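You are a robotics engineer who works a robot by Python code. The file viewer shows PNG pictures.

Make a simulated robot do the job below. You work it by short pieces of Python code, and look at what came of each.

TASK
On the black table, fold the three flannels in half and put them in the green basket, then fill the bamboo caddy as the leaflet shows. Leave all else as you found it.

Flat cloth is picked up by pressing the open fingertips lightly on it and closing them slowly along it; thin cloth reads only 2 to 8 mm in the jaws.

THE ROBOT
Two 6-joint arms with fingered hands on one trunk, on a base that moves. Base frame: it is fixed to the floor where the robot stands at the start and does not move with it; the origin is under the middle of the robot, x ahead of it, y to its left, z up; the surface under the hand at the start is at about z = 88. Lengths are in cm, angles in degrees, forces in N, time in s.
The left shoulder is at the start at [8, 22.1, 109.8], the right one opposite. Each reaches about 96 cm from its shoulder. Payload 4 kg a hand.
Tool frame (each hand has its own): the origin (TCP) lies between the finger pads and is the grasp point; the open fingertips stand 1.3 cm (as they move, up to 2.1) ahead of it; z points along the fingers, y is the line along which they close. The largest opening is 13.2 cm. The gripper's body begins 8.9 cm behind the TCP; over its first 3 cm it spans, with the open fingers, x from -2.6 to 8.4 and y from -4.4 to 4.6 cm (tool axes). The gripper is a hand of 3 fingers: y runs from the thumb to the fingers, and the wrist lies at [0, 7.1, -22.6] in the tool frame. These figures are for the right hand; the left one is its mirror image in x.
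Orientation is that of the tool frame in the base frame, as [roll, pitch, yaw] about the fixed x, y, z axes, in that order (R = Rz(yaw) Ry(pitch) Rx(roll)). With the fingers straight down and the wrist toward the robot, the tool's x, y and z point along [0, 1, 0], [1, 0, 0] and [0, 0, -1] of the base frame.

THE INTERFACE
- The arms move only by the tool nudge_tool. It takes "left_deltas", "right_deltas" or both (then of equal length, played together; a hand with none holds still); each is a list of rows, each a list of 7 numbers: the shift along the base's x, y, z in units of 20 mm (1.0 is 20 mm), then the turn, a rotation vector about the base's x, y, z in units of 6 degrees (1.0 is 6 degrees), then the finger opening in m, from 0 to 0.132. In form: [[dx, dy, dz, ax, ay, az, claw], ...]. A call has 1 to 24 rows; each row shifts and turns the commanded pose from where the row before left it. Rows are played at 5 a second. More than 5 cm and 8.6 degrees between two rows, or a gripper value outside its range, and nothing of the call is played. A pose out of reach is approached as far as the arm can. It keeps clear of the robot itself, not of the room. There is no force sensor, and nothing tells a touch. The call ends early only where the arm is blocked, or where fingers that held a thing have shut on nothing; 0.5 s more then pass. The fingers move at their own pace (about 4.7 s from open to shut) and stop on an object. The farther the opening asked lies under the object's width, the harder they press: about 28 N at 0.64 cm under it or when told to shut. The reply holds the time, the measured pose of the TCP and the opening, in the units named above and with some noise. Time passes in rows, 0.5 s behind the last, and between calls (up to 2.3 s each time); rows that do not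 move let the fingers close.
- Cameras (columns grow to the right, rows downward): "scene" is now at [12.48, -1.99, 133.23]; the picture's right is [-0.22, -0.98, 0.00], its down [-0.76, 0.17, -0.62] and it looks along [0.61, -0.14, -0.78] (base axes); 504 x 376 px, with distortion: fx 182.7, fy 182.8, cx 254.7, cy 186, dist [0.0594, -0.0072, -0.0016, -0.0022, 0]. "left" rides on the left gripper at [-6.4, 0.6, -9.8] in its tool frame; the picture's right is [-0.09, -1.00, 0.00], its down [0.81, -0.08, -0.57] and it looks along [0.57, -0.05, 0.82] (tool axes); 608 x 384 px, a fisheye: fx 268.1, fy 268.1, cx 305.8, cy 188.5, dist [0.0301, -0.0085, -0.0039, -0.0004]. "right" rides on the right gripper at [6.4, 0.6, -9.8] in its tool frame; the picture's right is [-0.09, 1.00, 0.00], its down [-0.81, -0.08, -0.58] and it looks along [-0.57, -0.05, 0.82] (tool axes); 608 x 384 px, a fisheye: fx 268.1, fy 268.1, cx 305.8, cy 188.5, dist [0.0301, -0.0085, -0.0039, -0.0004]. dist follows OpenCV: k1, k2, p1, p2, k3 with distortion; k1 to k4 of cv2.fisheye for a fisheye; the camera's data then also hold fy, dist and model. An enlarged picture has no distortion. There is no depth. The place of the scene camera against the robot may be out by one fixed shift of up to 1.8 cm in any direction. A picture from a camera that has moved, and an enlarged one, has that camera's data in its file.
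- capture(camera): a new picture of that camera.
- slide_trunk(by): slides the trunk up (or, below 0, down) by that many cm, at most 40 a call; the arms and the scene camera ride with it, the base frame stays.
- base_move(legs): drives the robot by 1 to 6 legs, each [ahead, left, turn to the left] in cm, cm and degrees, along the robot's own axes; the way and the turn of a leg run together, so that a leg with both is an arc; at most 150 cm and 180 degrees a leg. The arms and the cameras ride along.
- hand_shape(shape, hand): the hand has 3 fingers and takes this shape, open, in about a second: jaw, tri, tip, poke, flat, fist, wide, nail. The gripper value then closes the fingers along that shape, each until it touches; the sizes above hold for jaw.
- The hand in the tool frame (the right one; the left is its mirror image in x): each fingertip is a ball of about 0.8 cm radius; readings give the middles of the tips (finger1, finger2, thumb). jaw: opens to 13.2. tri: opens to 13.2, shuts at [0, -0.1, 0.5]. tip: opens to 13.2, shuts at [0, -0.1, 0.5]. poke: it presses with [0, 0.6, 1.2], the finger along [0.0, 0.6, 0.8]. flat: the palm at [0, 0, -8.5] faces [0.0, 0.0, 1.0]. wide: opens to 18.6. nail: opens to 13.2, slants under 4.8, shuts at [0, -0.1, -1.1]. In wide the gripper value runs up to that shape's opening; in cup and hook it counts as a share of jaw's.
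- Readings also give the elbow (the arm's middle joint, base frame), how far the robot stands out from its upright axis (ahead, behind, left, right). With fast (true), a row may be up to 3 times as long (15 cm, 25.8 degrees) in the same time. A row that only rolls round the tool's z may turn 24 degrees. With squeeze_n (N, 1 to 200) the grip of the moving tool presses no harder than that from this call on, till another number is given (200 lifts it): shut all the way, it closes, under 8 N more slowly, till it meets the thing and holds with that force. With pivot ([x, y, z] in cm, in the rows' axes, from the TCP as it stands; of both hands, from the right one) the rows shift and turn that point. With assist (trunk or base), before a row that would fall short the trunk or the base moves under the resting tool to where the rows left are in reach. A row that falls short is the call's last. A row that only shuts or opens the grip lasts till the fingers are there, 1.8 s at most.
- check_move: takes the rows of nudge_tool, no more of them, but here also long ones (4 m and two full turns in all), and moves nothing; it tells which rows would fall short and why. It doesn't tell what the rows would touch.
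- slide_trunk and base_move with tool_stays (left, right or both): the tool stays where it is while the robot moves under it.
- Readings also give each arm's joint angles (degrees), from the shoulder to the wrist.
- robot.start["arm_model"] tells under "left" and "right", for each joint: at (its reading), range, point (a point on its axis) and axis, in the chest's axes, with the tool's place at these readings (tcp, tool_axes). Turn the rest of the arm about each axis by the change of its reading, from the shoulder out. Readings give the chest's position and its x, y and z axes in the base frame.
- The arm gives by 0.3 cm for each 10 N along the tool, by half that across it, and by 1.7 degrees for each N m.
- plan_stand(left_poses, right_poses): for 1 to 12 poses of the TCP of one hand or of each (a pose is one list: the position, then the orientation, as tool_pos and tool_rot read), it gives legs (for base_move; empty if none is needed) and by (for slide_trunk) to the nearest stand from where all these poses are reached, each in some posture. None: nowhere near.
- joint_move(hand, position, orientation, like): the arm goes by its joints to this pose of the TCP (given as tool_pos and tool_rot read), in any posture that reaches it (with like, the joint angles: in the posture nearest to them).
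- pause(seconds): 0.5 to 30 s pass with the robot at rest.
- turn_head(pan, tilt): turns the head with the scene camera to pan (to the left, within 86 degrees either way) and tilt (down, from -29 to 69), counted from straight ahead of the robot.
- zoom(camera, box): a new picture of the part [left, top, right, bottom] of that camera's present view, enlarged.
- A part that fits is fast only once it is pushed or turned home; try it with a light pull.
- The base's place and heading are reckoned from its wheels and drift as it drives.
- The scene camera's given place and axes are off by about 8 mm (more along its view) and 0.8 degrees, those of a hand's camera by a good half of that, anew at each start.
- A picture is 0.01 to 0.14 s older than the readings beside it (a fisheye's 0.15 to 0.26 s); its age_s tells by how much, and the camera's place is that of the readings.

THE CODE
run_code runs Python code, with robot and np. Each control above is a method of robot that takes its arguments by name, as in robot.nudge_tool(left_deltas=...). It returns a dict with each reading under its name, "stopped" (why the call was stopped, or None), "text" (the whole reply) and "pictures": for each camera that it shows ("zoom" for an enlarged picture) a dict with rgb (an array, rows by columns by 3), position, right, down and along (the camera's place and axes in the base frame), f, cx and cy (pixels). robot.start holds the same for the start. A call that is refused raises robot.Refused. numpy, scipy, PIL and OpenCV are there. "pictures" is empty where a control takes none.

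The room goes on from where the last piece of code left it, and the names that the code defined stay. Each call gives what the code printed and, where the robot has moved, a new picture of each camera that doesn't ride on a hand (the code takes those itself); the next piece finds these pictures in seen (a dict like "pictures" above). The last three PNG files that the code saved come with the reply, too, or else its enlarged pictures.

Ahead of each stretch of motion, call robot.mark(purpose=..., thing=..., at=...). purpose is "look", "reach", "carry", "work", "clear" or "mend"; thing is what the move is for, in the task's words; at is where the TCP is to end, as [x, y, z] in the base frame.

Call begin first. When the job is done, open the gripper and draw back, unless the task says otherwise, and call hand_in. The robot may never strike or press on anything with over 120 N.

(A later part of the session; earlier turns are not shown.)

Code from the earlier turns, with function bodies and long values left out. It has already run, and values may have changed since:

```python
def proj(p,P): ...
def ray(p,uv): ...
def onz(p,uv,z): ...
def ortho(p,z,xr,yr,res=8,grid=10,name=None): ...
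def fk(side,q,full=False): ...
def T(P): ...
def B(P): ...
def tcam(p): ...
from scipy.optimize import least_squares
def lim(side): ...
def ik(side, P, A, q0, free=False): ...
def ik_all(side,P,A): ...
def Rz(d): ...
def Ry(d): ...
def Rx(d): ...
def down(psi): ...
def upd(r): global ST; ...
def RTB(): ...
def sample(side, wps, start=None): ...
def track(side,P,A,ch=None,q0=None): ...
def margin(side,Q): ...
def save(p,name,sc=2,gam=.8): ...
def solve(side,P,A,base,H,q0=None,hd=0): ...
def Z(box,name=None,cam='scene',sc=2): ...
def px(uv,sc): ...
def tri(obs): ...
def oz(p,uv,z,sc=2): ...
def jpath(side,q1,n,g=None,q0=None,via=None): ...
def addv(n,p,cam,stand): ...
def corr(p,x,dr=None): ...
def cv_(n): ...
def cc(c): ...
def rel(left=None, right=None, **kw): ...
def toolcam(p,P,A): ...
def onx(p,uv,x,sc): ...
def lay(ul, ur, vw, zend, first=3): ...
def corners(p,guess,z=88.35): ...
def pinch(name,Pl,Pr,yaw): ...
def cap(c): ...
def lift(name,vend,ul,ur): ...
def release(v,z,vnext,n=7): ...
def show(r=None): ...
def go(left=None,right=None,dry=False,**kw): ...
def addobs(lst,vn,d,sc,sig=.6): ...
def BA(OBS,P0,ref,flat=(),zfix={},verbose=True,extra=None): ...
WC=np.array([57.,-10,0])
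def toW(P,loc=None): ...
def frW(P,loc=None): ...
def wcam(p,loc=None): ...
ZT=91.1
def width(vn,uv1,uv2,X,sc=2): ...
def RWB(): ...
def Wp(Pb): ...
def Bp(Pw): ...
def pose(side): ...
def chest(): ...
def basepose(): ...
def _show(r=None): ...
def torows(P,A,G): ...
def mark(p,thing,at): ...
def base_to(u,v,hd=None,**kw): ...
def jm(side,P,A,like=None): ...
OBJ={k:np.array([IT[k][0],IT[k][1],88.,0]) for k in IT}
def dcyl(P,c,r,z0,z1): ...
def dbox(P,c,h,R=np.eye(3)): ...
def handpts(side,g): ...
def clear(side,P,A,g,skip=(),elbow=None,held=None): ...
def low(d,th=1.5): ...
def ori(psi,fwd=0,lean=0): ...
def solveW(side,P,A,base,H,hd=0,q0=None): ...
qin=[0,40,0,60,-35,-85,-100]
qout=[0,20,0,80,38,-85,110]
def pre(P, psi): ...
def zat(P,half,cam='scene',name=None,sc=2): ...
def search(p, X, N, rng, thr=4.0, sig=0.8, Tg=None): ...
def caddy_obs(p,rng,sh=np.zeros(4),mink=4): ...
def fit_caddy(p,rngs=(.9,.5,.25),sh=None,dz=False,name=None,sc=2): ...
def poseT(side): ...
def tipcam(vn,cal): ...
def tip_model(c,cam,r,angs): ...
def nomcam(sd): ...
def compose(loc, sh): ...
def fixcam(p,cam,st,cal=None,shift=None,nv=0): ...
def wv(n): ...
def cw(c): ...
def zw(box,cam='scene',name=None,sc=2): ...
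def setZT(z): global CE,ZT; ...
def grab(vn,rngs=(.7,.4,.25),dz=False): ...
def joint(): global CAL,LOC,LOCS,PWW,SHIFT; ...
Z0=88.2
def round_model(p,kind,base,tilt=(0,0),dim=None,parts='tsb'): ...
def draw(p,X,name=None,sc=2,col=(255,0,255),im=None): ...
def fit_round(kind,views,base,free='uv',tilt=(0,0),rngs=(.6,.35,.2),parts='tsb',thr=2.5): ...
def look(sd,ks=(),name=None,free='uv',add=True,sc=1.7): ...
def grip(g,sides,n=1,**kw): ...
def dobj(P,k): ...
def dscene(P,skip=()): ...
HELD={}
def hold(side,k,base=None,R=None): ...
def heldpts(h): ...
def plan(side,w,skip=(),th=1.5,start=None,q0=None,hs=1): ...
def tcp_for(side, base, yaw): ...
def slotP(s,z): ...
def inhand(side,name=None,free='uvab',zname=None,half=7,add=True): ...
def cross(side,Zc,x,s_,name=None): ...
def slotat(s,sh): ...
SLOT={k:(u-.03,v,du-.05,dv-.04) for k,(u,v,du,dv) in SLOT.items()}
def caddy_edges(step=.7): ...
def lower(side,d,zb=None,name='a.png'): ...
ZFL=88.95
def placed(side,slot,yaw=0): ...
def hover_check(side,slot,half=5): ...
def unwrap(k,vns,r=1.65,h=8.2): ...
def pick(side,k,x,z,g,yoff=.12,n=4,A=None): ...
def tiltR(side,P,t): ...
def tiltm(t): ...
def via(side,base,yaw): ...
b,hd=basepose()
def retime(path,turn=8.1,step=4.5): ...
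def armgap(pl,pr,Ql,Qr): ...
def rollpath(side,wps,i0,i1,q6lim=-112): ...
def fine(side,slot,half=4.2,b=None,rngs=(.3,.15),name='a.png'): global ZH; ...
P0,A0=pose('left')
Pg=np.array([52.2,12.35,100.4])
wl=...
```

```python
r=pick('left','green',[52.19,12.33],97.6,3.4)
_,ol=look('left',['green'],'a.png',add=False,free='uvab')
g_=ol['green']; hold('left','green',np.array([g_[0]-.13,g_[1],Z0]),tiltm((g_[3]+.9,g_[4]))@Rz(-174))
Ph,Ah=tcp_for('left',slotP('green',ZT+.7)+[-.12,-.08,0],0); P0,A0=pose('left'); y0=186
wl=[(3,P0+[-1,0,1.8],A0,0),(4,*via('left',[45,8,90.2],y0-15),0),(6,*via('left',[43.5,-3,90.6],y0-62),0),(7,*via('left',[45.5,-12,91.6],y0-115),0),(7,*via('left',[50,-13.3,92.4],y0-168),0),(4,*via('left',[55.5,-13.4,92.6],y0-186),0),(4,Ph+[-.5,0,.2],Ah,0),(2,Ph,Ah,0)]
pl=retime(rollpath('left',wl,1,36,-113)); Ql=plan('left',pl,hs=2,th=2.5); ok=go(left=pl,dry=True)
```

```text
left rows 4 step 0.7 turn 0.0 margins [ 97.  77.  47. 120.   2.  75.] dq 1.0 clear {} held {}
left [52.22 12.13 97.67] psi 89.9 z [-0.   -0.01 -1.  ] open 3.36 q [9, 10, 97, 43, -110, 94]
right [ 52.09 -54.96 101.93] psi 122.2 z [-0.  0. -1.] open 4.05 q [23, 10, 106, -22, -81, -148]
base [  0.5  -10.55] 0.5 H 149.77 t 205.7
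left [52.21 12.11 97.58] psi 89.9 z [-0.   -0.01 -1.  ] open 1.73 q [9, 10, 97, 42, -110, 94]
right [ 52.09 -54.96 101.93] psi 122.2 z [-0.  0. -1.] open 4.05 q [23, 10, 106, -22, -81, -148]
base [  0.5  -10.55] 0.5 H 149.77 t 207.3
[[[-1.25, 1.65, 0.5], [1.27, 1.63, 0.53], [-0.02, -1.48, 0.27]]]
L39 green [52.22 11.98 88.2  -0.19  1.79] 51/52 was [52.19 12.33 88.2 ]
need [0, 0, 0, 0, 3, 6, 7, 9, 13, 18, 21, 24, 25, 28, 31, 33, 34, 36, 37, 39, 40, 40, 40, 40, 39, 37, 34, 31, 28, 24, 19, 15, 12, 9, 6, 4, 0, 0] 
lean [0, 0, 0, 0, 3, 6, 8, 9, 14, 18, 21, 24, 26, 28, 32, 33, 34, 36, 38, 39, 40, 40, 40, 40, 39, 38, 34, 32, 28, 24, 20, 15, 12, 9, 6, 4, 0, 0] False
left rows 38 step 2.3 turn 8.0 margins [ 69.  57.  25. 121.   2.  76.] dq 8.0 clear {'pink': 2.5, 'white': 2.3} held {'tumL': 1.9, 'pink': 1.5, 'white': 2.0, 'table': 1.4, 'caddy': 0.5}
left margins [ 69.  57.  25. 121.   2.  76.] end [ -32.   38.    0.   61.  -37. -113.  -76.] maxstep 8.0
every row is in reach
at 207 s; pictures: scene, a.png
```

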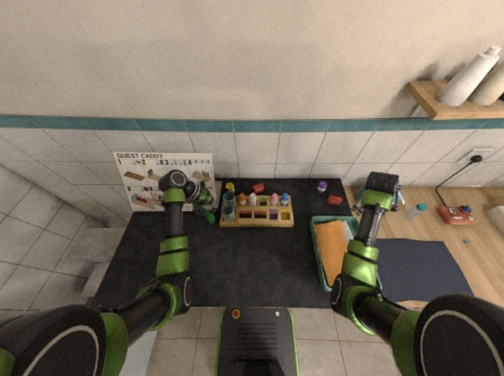

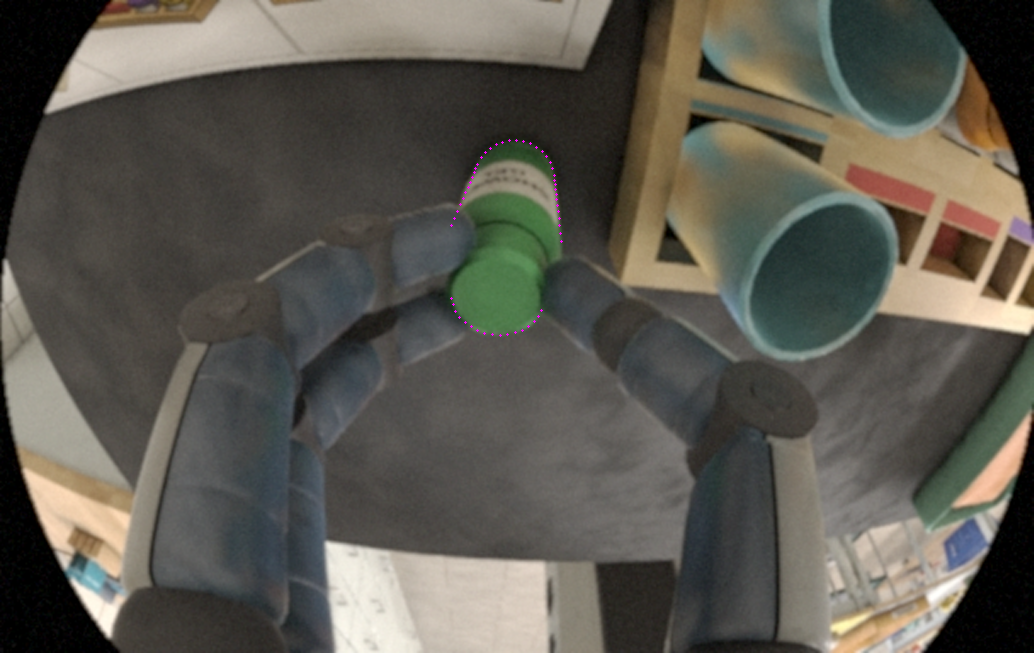

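```python
wl=[(3,P0+[-1,0,1.8],A0,0),(4,*via('left',[44.7,8,90.2],y0-15),0),(6,*via('left',[43,-3,91.3],y0-62),0),(7,*via('left',[45.5,-12,92.2],y0-115),0),(7,*via('left',[50,-13.1,92.8],y0-168),0),(4,*via('left',[55.5,-13.2,92.9],y0-186),0),(4,Ph+[-.5,0,.3],Ah,0),(3,Ph,Ah,0)]
pl=retime(rollpath('left',wl,1,38,-113)); Ql=plan('left',pl,hs=2,th=2.5)
print([round(float(dscene(heldpts(HELD['left'])@a.T+p)['caddy'].min()),1) for p,a in zip(pl[0],pl[1])])
mark('carry','green bottle',Ph-[0,0,3.1])
if go(left=pl,dry=True):
    r=go(left=pl); x,s_=inhand('left','c.png'); o=fine('left','green'); Zc=zat([60,-13,94],11,name='b.png')
```

```text
need [0, 0, 0, 0, 3, 6, 7, 9, 13, 18, 21, 24, 27, 30, 31, 34, 36, 37, 39, 40, 40, 42, 40, 40, 39, 37, 34, 31, 28, 25, 21, 15, 13, 10, 7, 4, 3, 1, 0] 
lean [0, 0, 0, 1, 3, 6, 8, 10, 14, 18, 21, 24, 27, 30, 32, 34, 36, 38, 39, 40, 41, 42, 42, 40, 39, 38, 35, 32, 29, 26, 21, 17, 14, 10, 8, 5, 3, 2, 0] True
left rows 39 step 2.4 turn 7.9 margins [ 69.  56.  23. 121.   2.  76.] dq 8.0 clear {'pink': 2.5, 'white': 2.3} held {'tumL': 2.4, 'pink': 1.4, 'white': 2.0, 'table': 1.4, 'caddy': 0.7}
[2.7, 2.7, 2.7, 2.7, 2.4, 1.5, 1.0, 1.1, 1.2, 1.0, 1.0, 1.2, 1.5, 1.7, 1.8, 1.8, 1.9, 1.9, 1.8, 1.9, 2.1, 2.3, 2.4, 2.5, 2.5, 2.4, 2.3, 2.2, 2.0, 1.9, 1.8, 1.6, 1.5, 1.4, 1.2, 1.0, 0.9, 0.8, 0.7, 0.7]
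left margins [ 69.  56.  23. 121.   2.  76.] end [ -32.   38.    0.   61.  -37. -113.  -76.] maxstep 8.0
every row is in reach
left [ 60.5  -13.4  101.47] psi -95.8 z [-0.01 -0.03 -1.  ] open 1.73 q [-32, 38, 62, -38, -114, -76]
right [ 52.09 -55.03 101.9 ] psi 122.2 z [-0.  0. -1.] open 4.05 q [23, 10, 106, -22, -82, -148]
base [  0.5  -10.55] 0.5 H 149.77 t 216.3
L40 green expected [ 60.51 -13.58  92.09] seen [ 60.24 -13.83  92.09   0.8    1.21] 48/50 | caddy [-0.27 -0.19  0.09 -0.  ] 97 214
foot [ 60.35 -13.78  92.09] 14/14 slot [ 60.35 -13.62] 27 30 off [ 0.   -0.16]
at 216 s; pictures: scene, c.png, a.png, b.png
```

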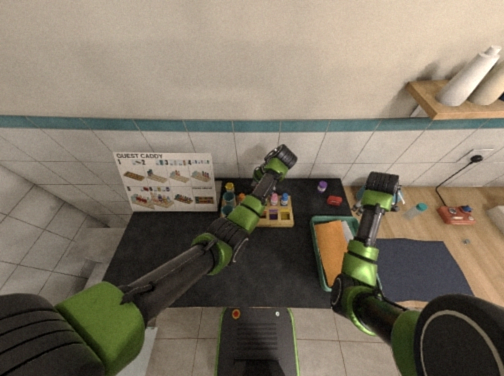

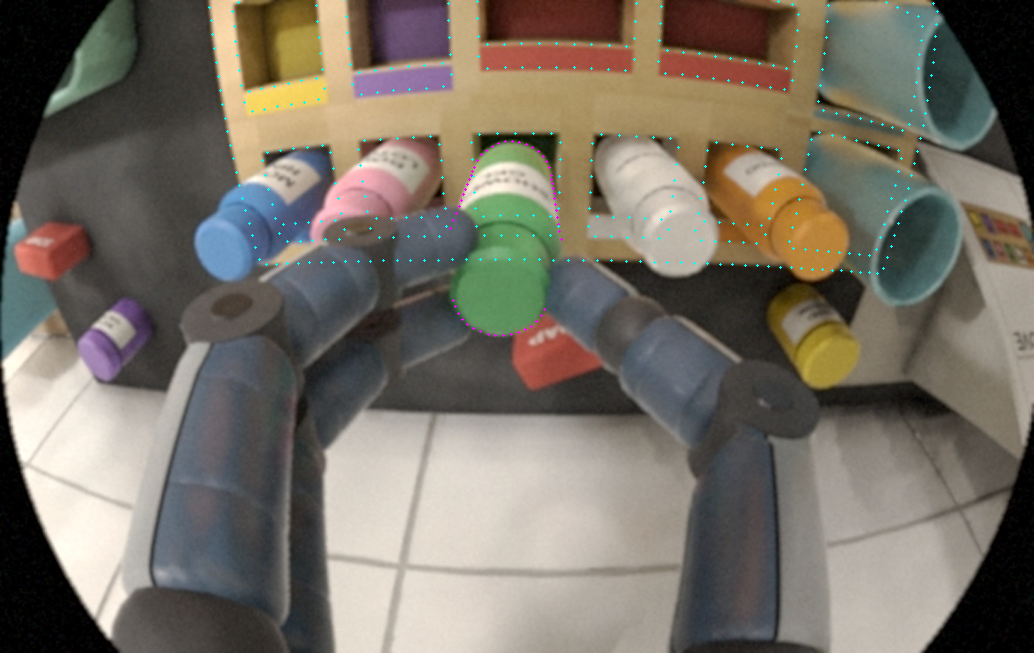

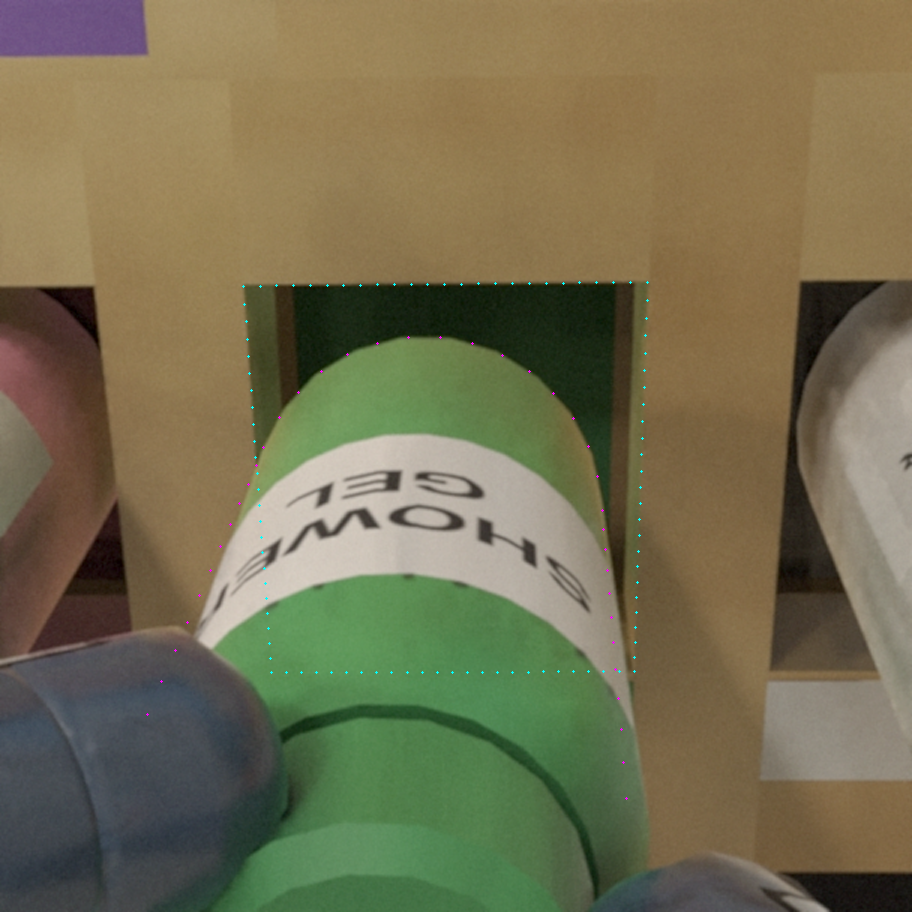

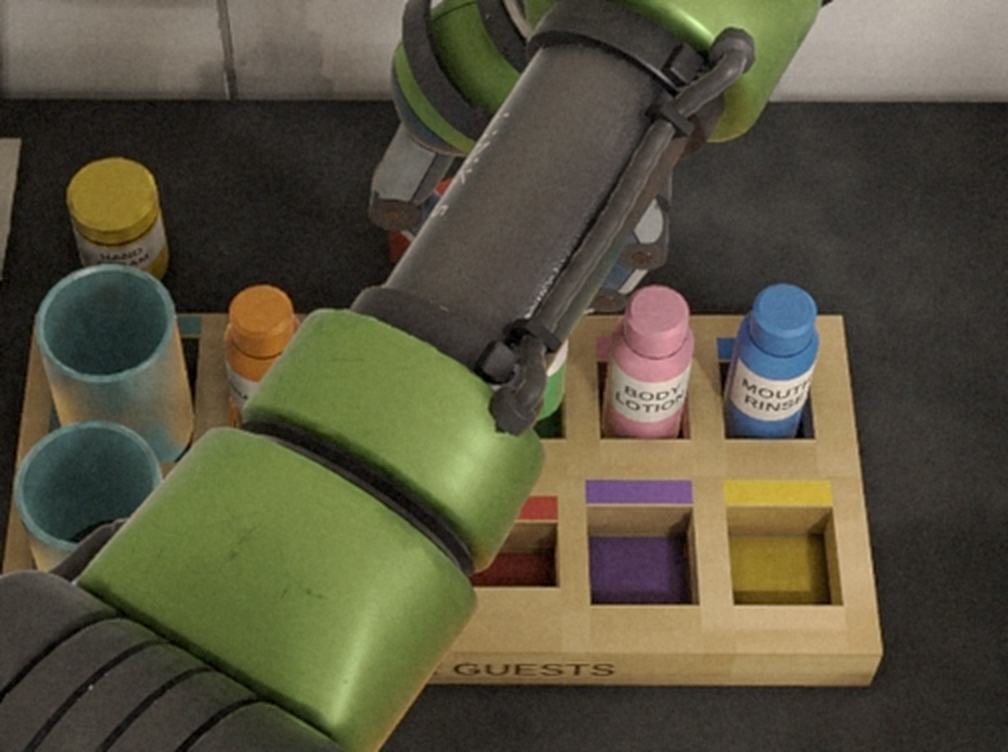

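```python
r=lower('left',(-.05,.12),ZFL+.05)
save(cw('left'),'c.png',1.7)
SD=np.array([2.3,5.7,4.6]); SR=.3
def box_model(p,base,R,dims=None,rr=None,n=7):
    dims=SD if dims is None else dims; rr=SR if rr is None else rr
    h=np.array(dims)/2-rr; c=np.array(base)+R@[0,0,dims[2]/2]; cam=R.T@(p['position']-c); X=[];N=[];Tg=[];ok=[]
    for ax in range(3):
        i,j=[a for a in range(3) if a!=ax]
        for si in(-1,1):
            for sj in(-1,1):
                e=np.zeros(3);e[i]=si*h[i];e[j]=sj*h[j]; d=cam-e; d[ax]=0; d/=np.linalg.norm(d); t=np.eye(3)[ax]; nn=np.cross(t,d)
                if nn[i]*si+nn[j]*sj<0: nn=-nn
                vis=nn[i]*si>-.02 and nn[j]*sj>-.02
                for f in np.linspace(-.85,.85,n): X.append(e+t*f*h[ax]+rr*nn);N.append(nn);Tg.append(t);ok.append(vis)
    return np.array(X)@R.T+c,np.array(N)@R.T,np.array(Tg)@R.T,np.array(ok)
def boxR(yaw,t=(0,0)): return tiltm(t)@Rz(yaw)
def fit_box(views,base,yaw,free='uvy',tilt=(0,0),rngs=(.5,.3,.15),thr=2.5):
    names=list('uvzyabDWHR'); x=np.array([*base[:3],yaw,*tilt,*SD,SR],float); x00=x.copy(); fi=[i for i,n in enumerate(names) if n in free]
    mod=lambda p,x:box_model(p,x[:3],boxR(x[3],x[4:6]),x[6:9],x[9])
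    for rng in rngs:
        ob=[]
        for p in views:
            X,N,Tg,vis=mod(p,x); uv,n,ok,k=search(p,X,N,rng,thr=thr,Tg=Tg); ob.append((uv,n,ok&vis,k))
        def f(y):
            xx=x.copy(); xx[fi]=y
            return np.r_[np.concatenate([(((proj(p,mod(p,xx)[0])-uv)*n).sum(1)/k)[ok] for p,(uv,n,ok,k) in zip(views,ob)]),(y-x00[fi])*np.array([.01,.01,.03,.002,.004,.004,.03,.03,.03,.1])[fi]]
        s=least_squares(f,x[fi],loss='cauchy',f_scale=rng/4); x[fi]=s.x
    e=s.fun[:-len(fi)]; return x,'%d/%d'%((np.abs(e)<.08).sum(),len(e))
def drawbox(p,x,name=None,sc=2,im=None):
    X,N,Tg,vis=box_model(p,x[:3],boxR(x[3],x[4:6]),x[6:9],x[9]); return draw(p,X[vis],name,sc,im=im)
xa,q=fit_box([wv(v) for v in ('Z14','Z12a','Z2b','Z1b')],OBJ['soapA'],24.5,'uvyDWHR'); print(xa,q)
xb,q=fit_box([wv(v) for v in ('Z3a','Z12c','Z14r','R16','R18')],OBJ['soapB'],-9,'uvyDWHR'); print(xb,q)
for v in ('L25','L29','L37','R14','R16','R32'): print(v,fit_box([wv(v)],xa,xa[3])[0][:4])
drawbox(wv('Z14'),xa,'a.png');drawbox(wv('R18'),xb,'b.png',1.7);
```

```text
left [ 60.47 -13.31  98.39] psi -95.8 z [-0.01 -0.03 -1.  ] open 1.73 q [-32, 37, 58, -36, -110, -73]
right [ 52.09 -55.03 101.9 ] psi 122.2 z [-0.  0. -1.] open 4.05 q [23, 10, 106, -22, -82, -148]
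base [  0.5  -10.55] 0.5 H 149.77 t 218.5
z error 0.01
[ 69.83 -10.83  88.2   25.43   0.     0.     2.4    5.8    4.6    0.34] 112/142
[ 62.55 -50.    88.2  -11.67   0.     0.     2.43   5.78   4.2    0.08] 140/186
L25 [ 69.89 -10.84  88.2   27.37]
L29 [ 69.61 -10.72  88.2   24.33]
L37 [ 69.69 -10.79  88.2   28.18]
R14 [ 69.96 -10.83  88.2   26.8 ]
R16 [ 69.99 -10.77  88.2   27.01]
R32 [ 70.02 -10.65  88.2   25.57]
at 218 s; pictures: scene, c.png, a.png, b.png
```

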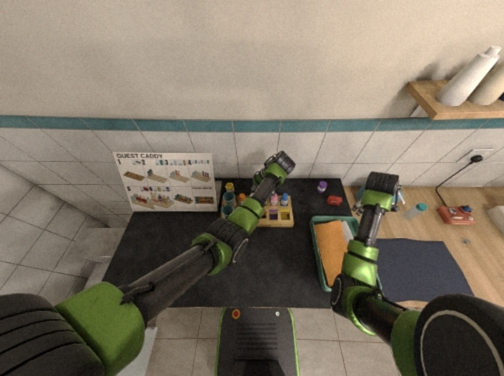

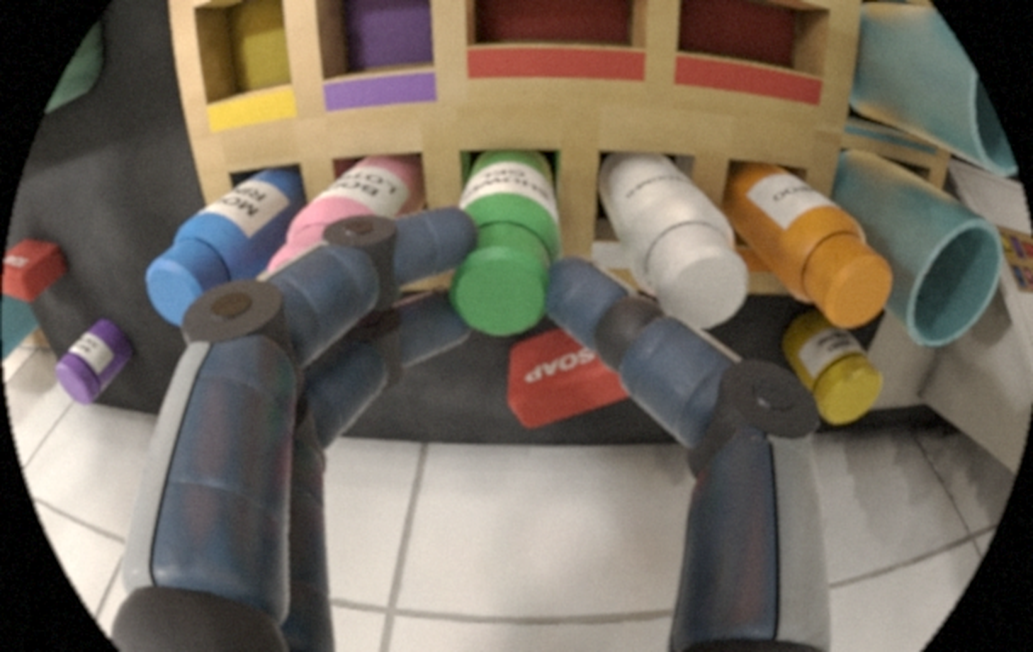

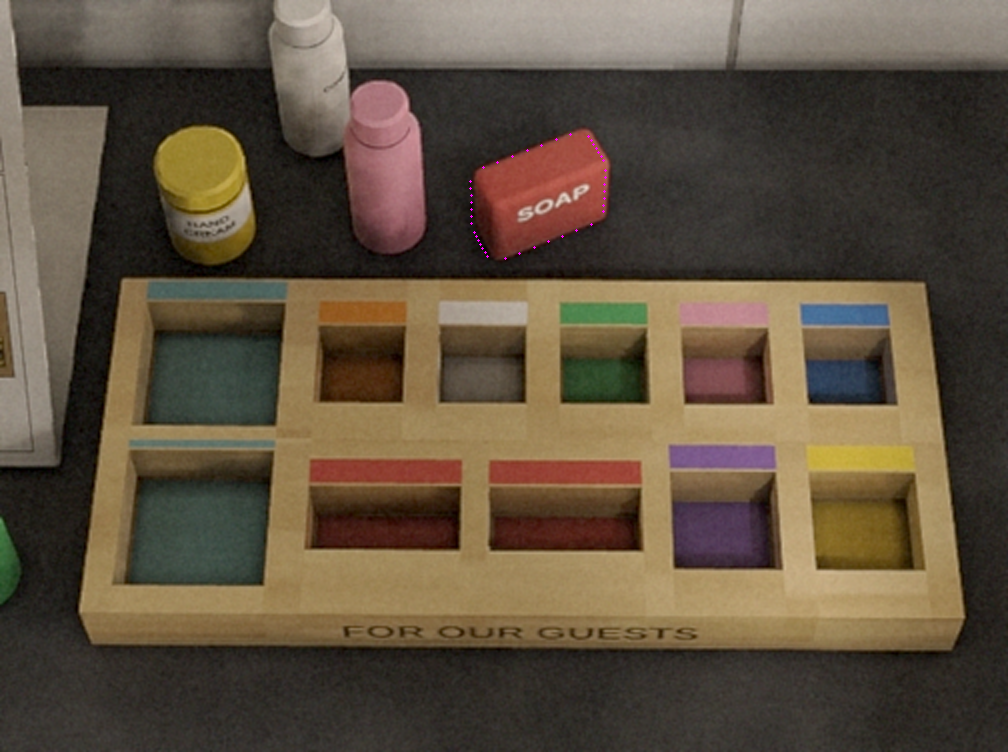

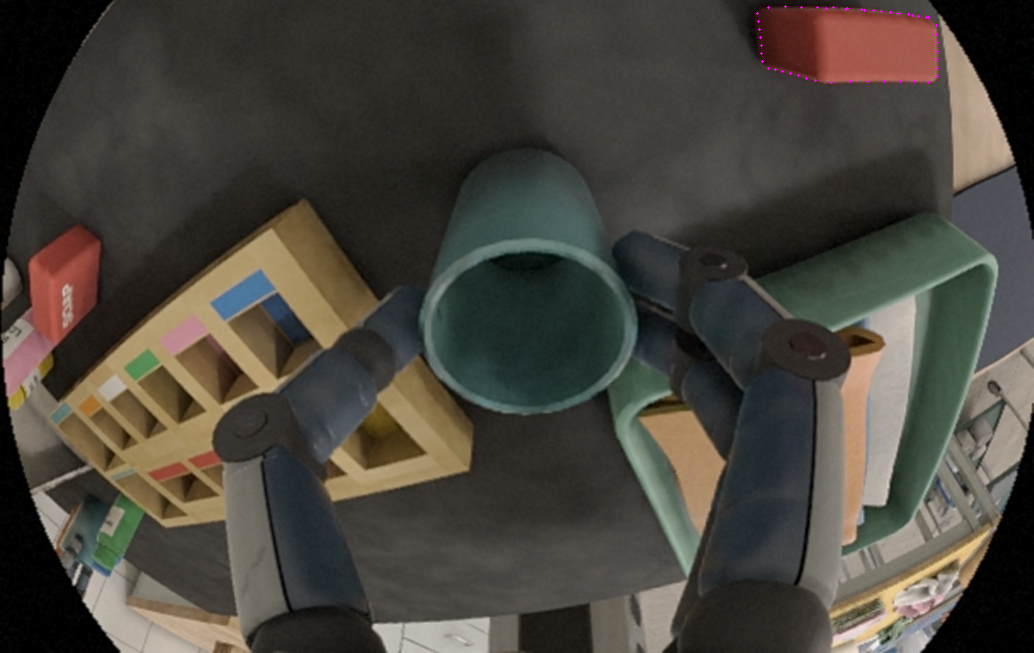

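```python
SD=np.array([2.4,5.8,4.5]); SR=.3
placed('left','green')
OBJ['soapA'][:]=[69.8,-10.8,Z0,26]; OBJ['soapB'][:]=[62.6,-50,Z0,-11.5]
P0,A0=pose('left'); Ps=np.array([69.8,-10.8,95.6]); As=ori(-154)
wl=[(1,P0,A0,2.3),(2,P0,A0,2.7),(3,P0+[0,0,2.9],A0,2.7),(5,[66.5,-12,101.3],ori(-132),3.8),(3,[69.7,-10.9,99.5],As,4.2),(3,Ps,As,4.2)]
plan('left',wl,skip=['green'])
mark('reach','soap',Ps-[0,0,3.3])
if go(left=wl,dry=True): r=go(left=wl)
def lookbox(side,k,name='a.png',free='uvy',zoom=True):
    p=zat(OBJ[k][:3]+[0,0,3],6.5,side) if zoom else cw(side)
    x,q=fit_box([p],OBJ[k],OBJ[k][3],free); print(k,x,q,'was',OBJ[k]); drawbox(p,x,name,1.5); return x
xs=lookbox('left','soapA'); save(cw('left'),'b.png',1.7)
```

```text
left rows 17 step 1.6 turn 7.3 margins [ 75.  85.  48. 124.   2.  47.] dq 7.0 clear {'pink': 0.8, 'white': 0.2} held {}
left margins [ 75.  85.  48. 124.   2.  47.] end [ -25.   39.    0.   50.  -33.  -65. -121.] maxstep 7.0
every row is in reach
left [ 69.84 -10.81  95.57] psi -153.9 z [-0.  0. -1.] open 4.07 q [-26, 38, 50, -34, -65, -121]
right [ 52.09 -55.03 101.9 ] psi 122.2 z [-0.  0. -1.] open 4.05 q [23, 10, 106, -22, -82, -148]
base [  0.5  -10.55] 0.5 H 149.77 t 223.0
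soapA [ 69.94 -10.89  88.2   25.68   0.     0.     2.4    5.8    4.5    0.3 ] 42/42 was [ 69.8 -10.8  88.2  26. ]
at 223 s; pictures: scene, a.png, b.png
```

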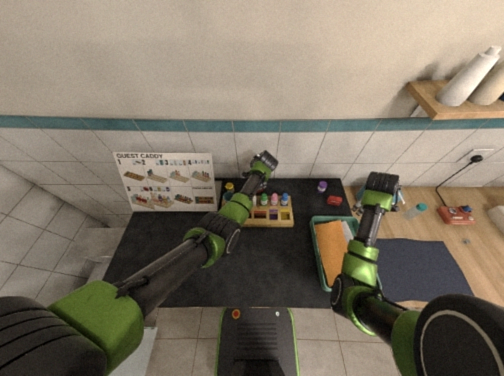

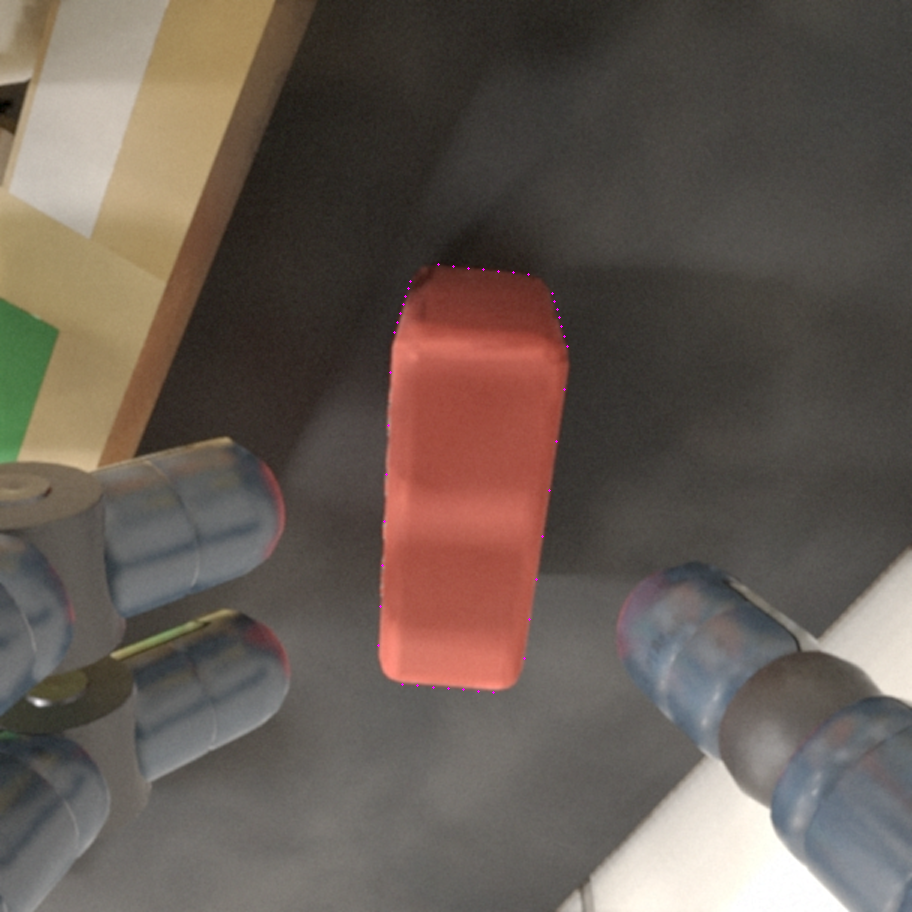

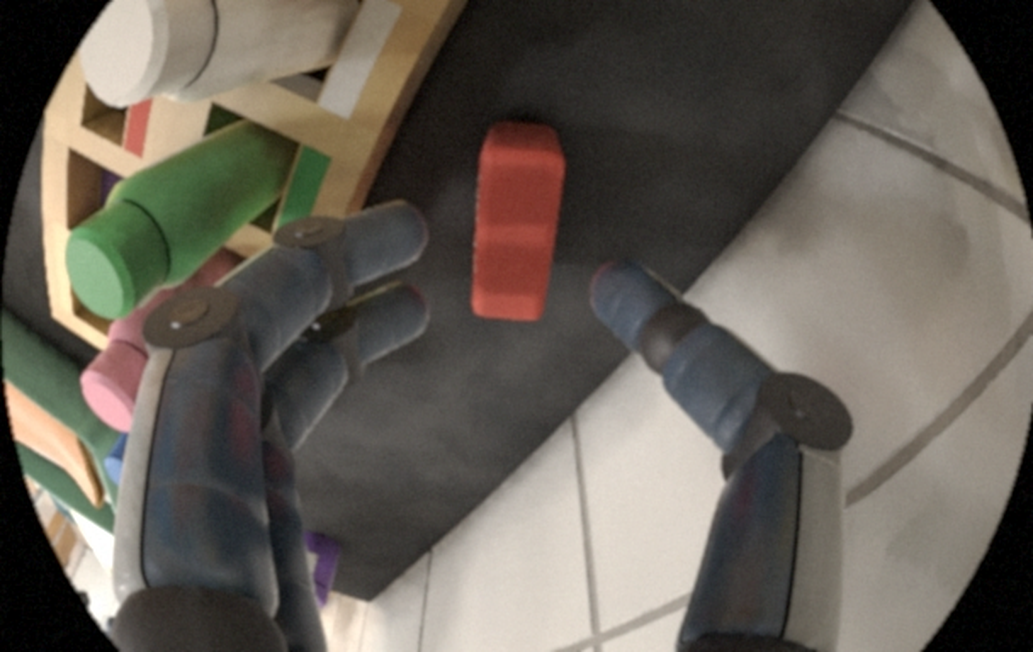

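```python
OBJ['soapA'][3]=25.7
r=pick('left','soapA',xs,92.25,3.6,yoff=-.05,A=ori(-154.3))
xs=lookbox('left','soapA',free='uvyab')
OBJ['soapA'][:]=[*xs[:3],xs[3]]; hold('left','soapA',xs[:3],boxR(xs[3],xs[4:6]*.7))
Ph,Ah=tcp_for('left',slotP('S1',ZT+.7)+[-.15,-.1,0],0); P0,A0=pose('left')
wl=[(3,P0+[0,0,5],A0,0),(3,*via('left',[68.3,-10.3,99.6],21),0),(4,*via('left',[60.5,-7.5,101],10),0),(4,*via('left',[53.6,-4.9,99.8],1),0),(4,Ph+[-.2,0,1.2],Ah,0),(2,Ph,Ah,0)]
plan('left',wl,hs=2,th=2.5); ok=go(left=wl,dry=True)
```

```text
left rows 4 step 0.8 turn 0.1 margins [ 82.  83.  38. 128.  50.  51.] dq 3.0 clear {'caddy': 1.4} held {}
left [ 69.8  -10.93  92.26] psi -154.4 z [-0.  0. -1.] open 3.75 q [-26, 40, 42, -35, -59, -117]
right [ 52.08 -55.02 101.9 ] psi 122.2 z [-0.  0. -1.] open 4.05 q [23, 10, 106, -22, -82, -148]
base [  0.5  -10.55] 0.5 H 149.77 t 224.5
left [ 69.85 -10.92  92.26] psi -154.4 z [-0.  0. -1.] open 2.14 q [-26, 40, 42, -35, -59, -117]
right [ 52.09 -55.03 101.89] psi 122.2 z [-0.  0. -1.] open 4.05 q [23, 10, 106, -22, -82, -148]
base [  0.5  -10.55] 0.5 H 149.77 t 226.5
[[[-1.14, 1.83, 0.39], [1.22, 1.8, 0.55], [0.04, -1.87, 0.35]]]
soapA [ 69.88 -10.92  88.2   25.82  -1.13  -1.38   2.4    5.8    4.5    0.3 ] 42/42 was [ 69.94 -10.89  88.2   25.7 ]
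left rows 20 step 2.6 turn 2.8 margins [ 82.  71.  38. 128.  32.  13.] dq 7.0 clear {'orange': 1.5, 'caddy': 1.9} held {'orange': 2.2, 'tumL': 2.3, 'white': 2.1, 'caddy': 0.7}
left margins [ 82.  71.  38. 128.  32.  13.] end [ -23.    5.    0.  101.  -14.  -70. -157.] maxstep 7.0
every row is in reach
at 227 s; pictures: scene, a.png
```

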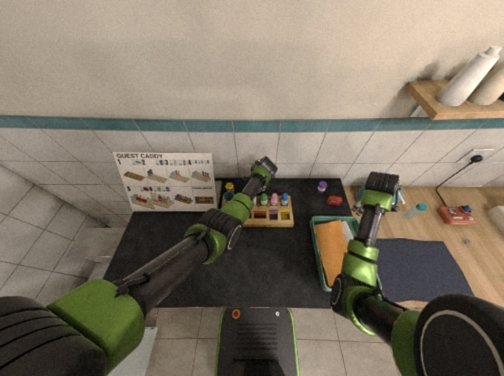

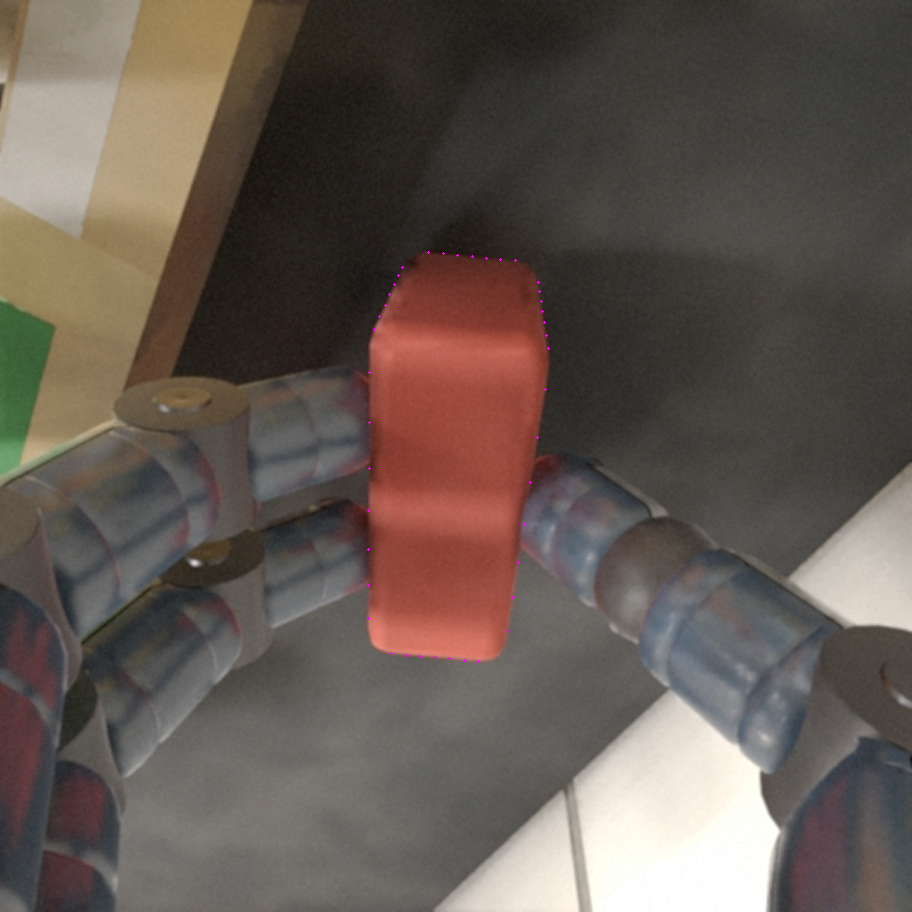

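```python
mark('carry','soap',Ph-[0,0,3.1])
r=go(left=wl)
def finebox(side,slot,name='a.png',half=6):
    h=HELD[side]; P,A=pose(side); b=A@h['b']+P; R=A@h['R']; yaw=np.degrees(np.arctan2(R[1,0],R[0,0]))
    Zh=zat(b+[0,0,1],half,side); x,q=fit_box([Zh],b,yaw,'uvyab',(np.degrees(R[0,2]),np.degrees(R[1,2])),rngs=(.35,.2,.12),thr=1.5)
    u,v,du,dv=SLOT[slot]; t=np.linspace(-1,1,25)
    rect=np.array([[u+a*du/2,v+c*dv/2,ZT] for s in t for a,c in((s,1),(s,-1),(1,s),(-1,s))])
    s0,a,n=fit_caddy(cw(side),(.5,.3,.2)); print('caddy wide',s0,a,n)
    s3,a,n=fit_caddy(Zh,(.4,.25,.15),sh=s0); rect=(rect-WC)@Rz(s3[2]).T+WC+[s3[0],s3[1],0]
    im=drawbox(Zh,x,None,1.5); draw(Zh,rect,name,1.5,(0,255,255),im)
    o=x[:2]-slotat(slot,s3)[:2]; print('soap',x[:6],q,'caddy',s3,a,n,'off',o,'yaw off',round(x[3]-s3[2],1)); return o,x,s3
o,x,s3=finebox('left','S1'); save(cw('left'),'c.png',1.7); Zc=zat([54,-4,94],11,name='b.png')
```

```text
left [53.17 -4.3  96.19] psi 179.9 z [-0.03 -0.01 -1.  ] open 2.14 q [-23, 5, 101, -14, -71, -157]
right [ 52.09 -55.   101.9 ] psi 122.2 z [-0.  0. -1.] open 4.05 q [23, 10, 106, -22, -81, -148]
base [  0.5  -10.55] 0.5 H 149.77 t 231.0
caddy wide [-0.07 -0.07 -0.13  0.  ] 102 148
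soap [53.17 -4.4  92.13  0.12 -0.71  0.11] 41/42 caddy [-0.01 -0.08  0.04  0.  ] 56 67 off [-0.19  0.06] yaw off 0.1
at 231 s; pictures: scene, a.png, c.png, b.png
```

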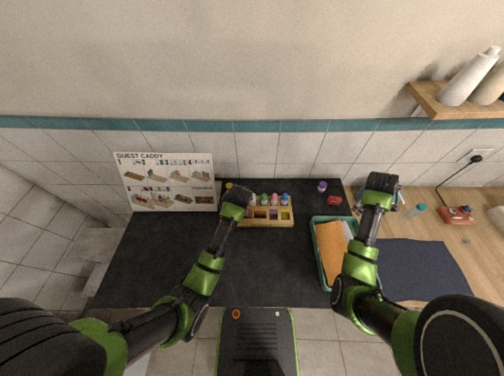

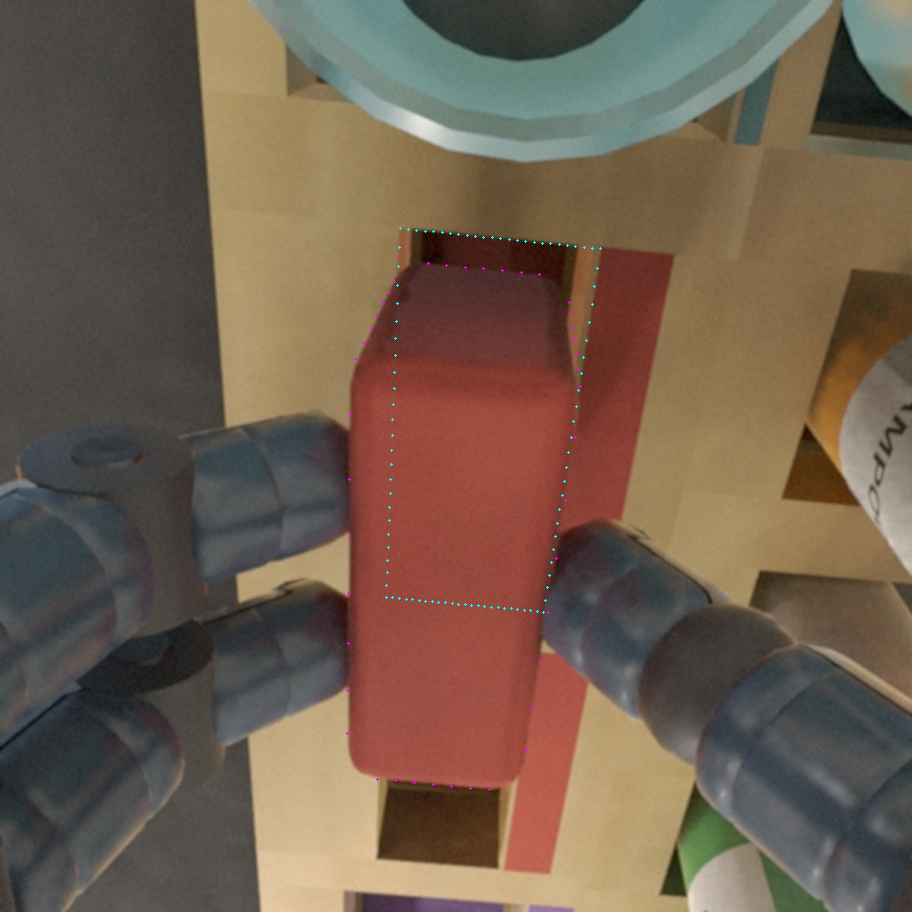

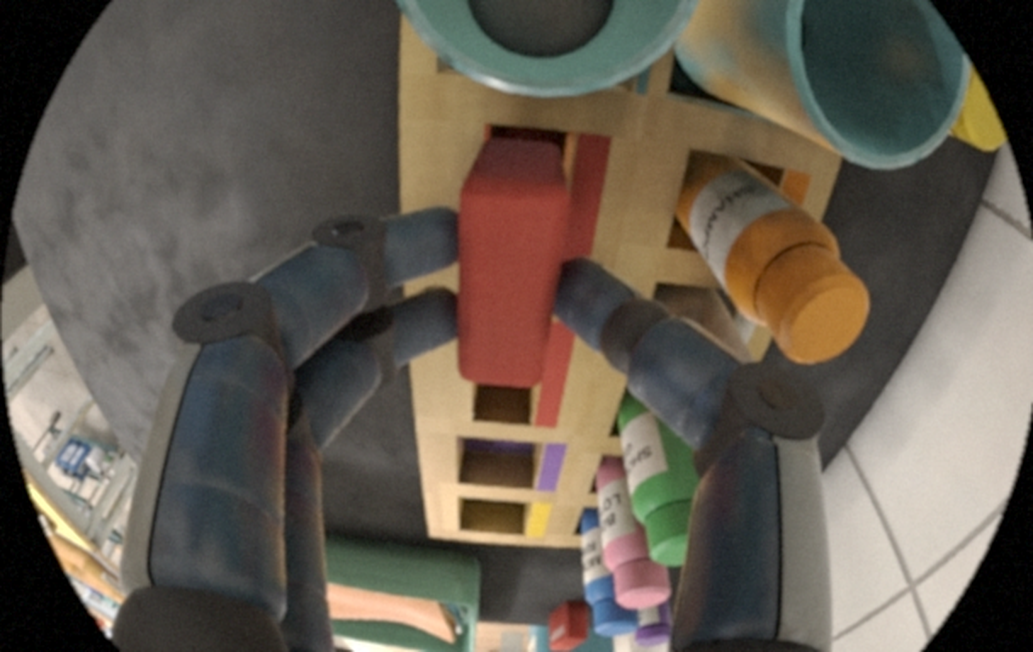

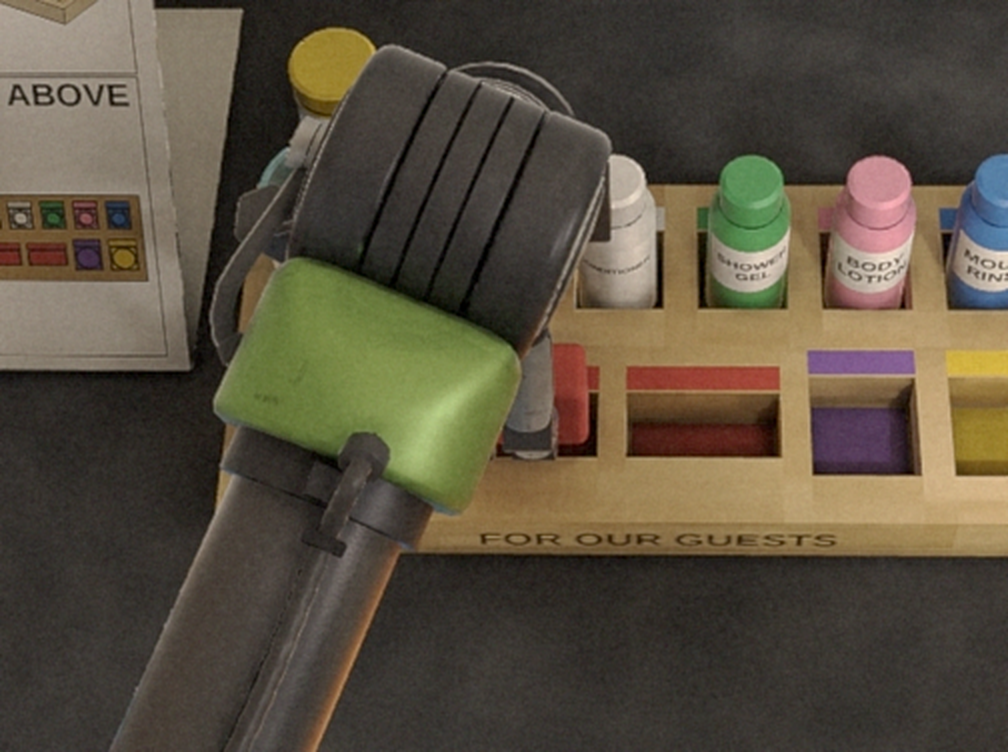

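```python
show(); print(HELD.keys(), HELD['left']['k'])
P,A=pose('left')
assert abs(P[2]-96.19)<.3 and HELD['left']['k']=='soapA'
p=cw('left'); print('camera z',p['position'])
assert abs(p['position'][2]-(P[2]+9.3))<1.5
r=lower('left',(.15,-.05),ZFL+.05)
P,A=pose('left'); print(low(clear('left',P,A,2.3,['soapA']),2),low(clear('left',P,A,3.1,['soapA']),2))
save(cw('left'),'a.png',1.7); Zc=zat([54,-4,94],11,name='b.png')
```

```text
left [53.17 -4.3  96.19] psi 179.9 z [-0.03 -0.01 -1.  ] open 2.14 q [-23, 5, 101, -14, -71, -157]
right [ 52.09 -55.   101.9 ] psi 122.2 z [-0.  0. -1.] open 4.05 q [23, 10, 106, -22, -81, -148]
base [  0.5  -10.55] 0.5 H 149.77 t 231.0
dict_keys(['left']) soapA
camera z [ 53.24   1.55 105.66]
left [53.39 -4.35 93.06] psi 179.9 z [-0.03 -0.01 -1.  ] open 2.23 q [-23, 5, 96, -15, -66, -156]
right [ 52.09 -55.01 101.91] psi 122.2 z [-0.  0. -1.] open 4.05 q [23, 10, 106, -22, -81, -148]
base [  0.5  -10.55] 0.5 H 149.77 t 233.5
z error 0.0
{'orange': 0.4, 'caddy': 0.4} {'orange': 0.2, 'white': 2.0, 'caddy': 0.4}
at 234 s; pictures: scene, a.png, b.png
```

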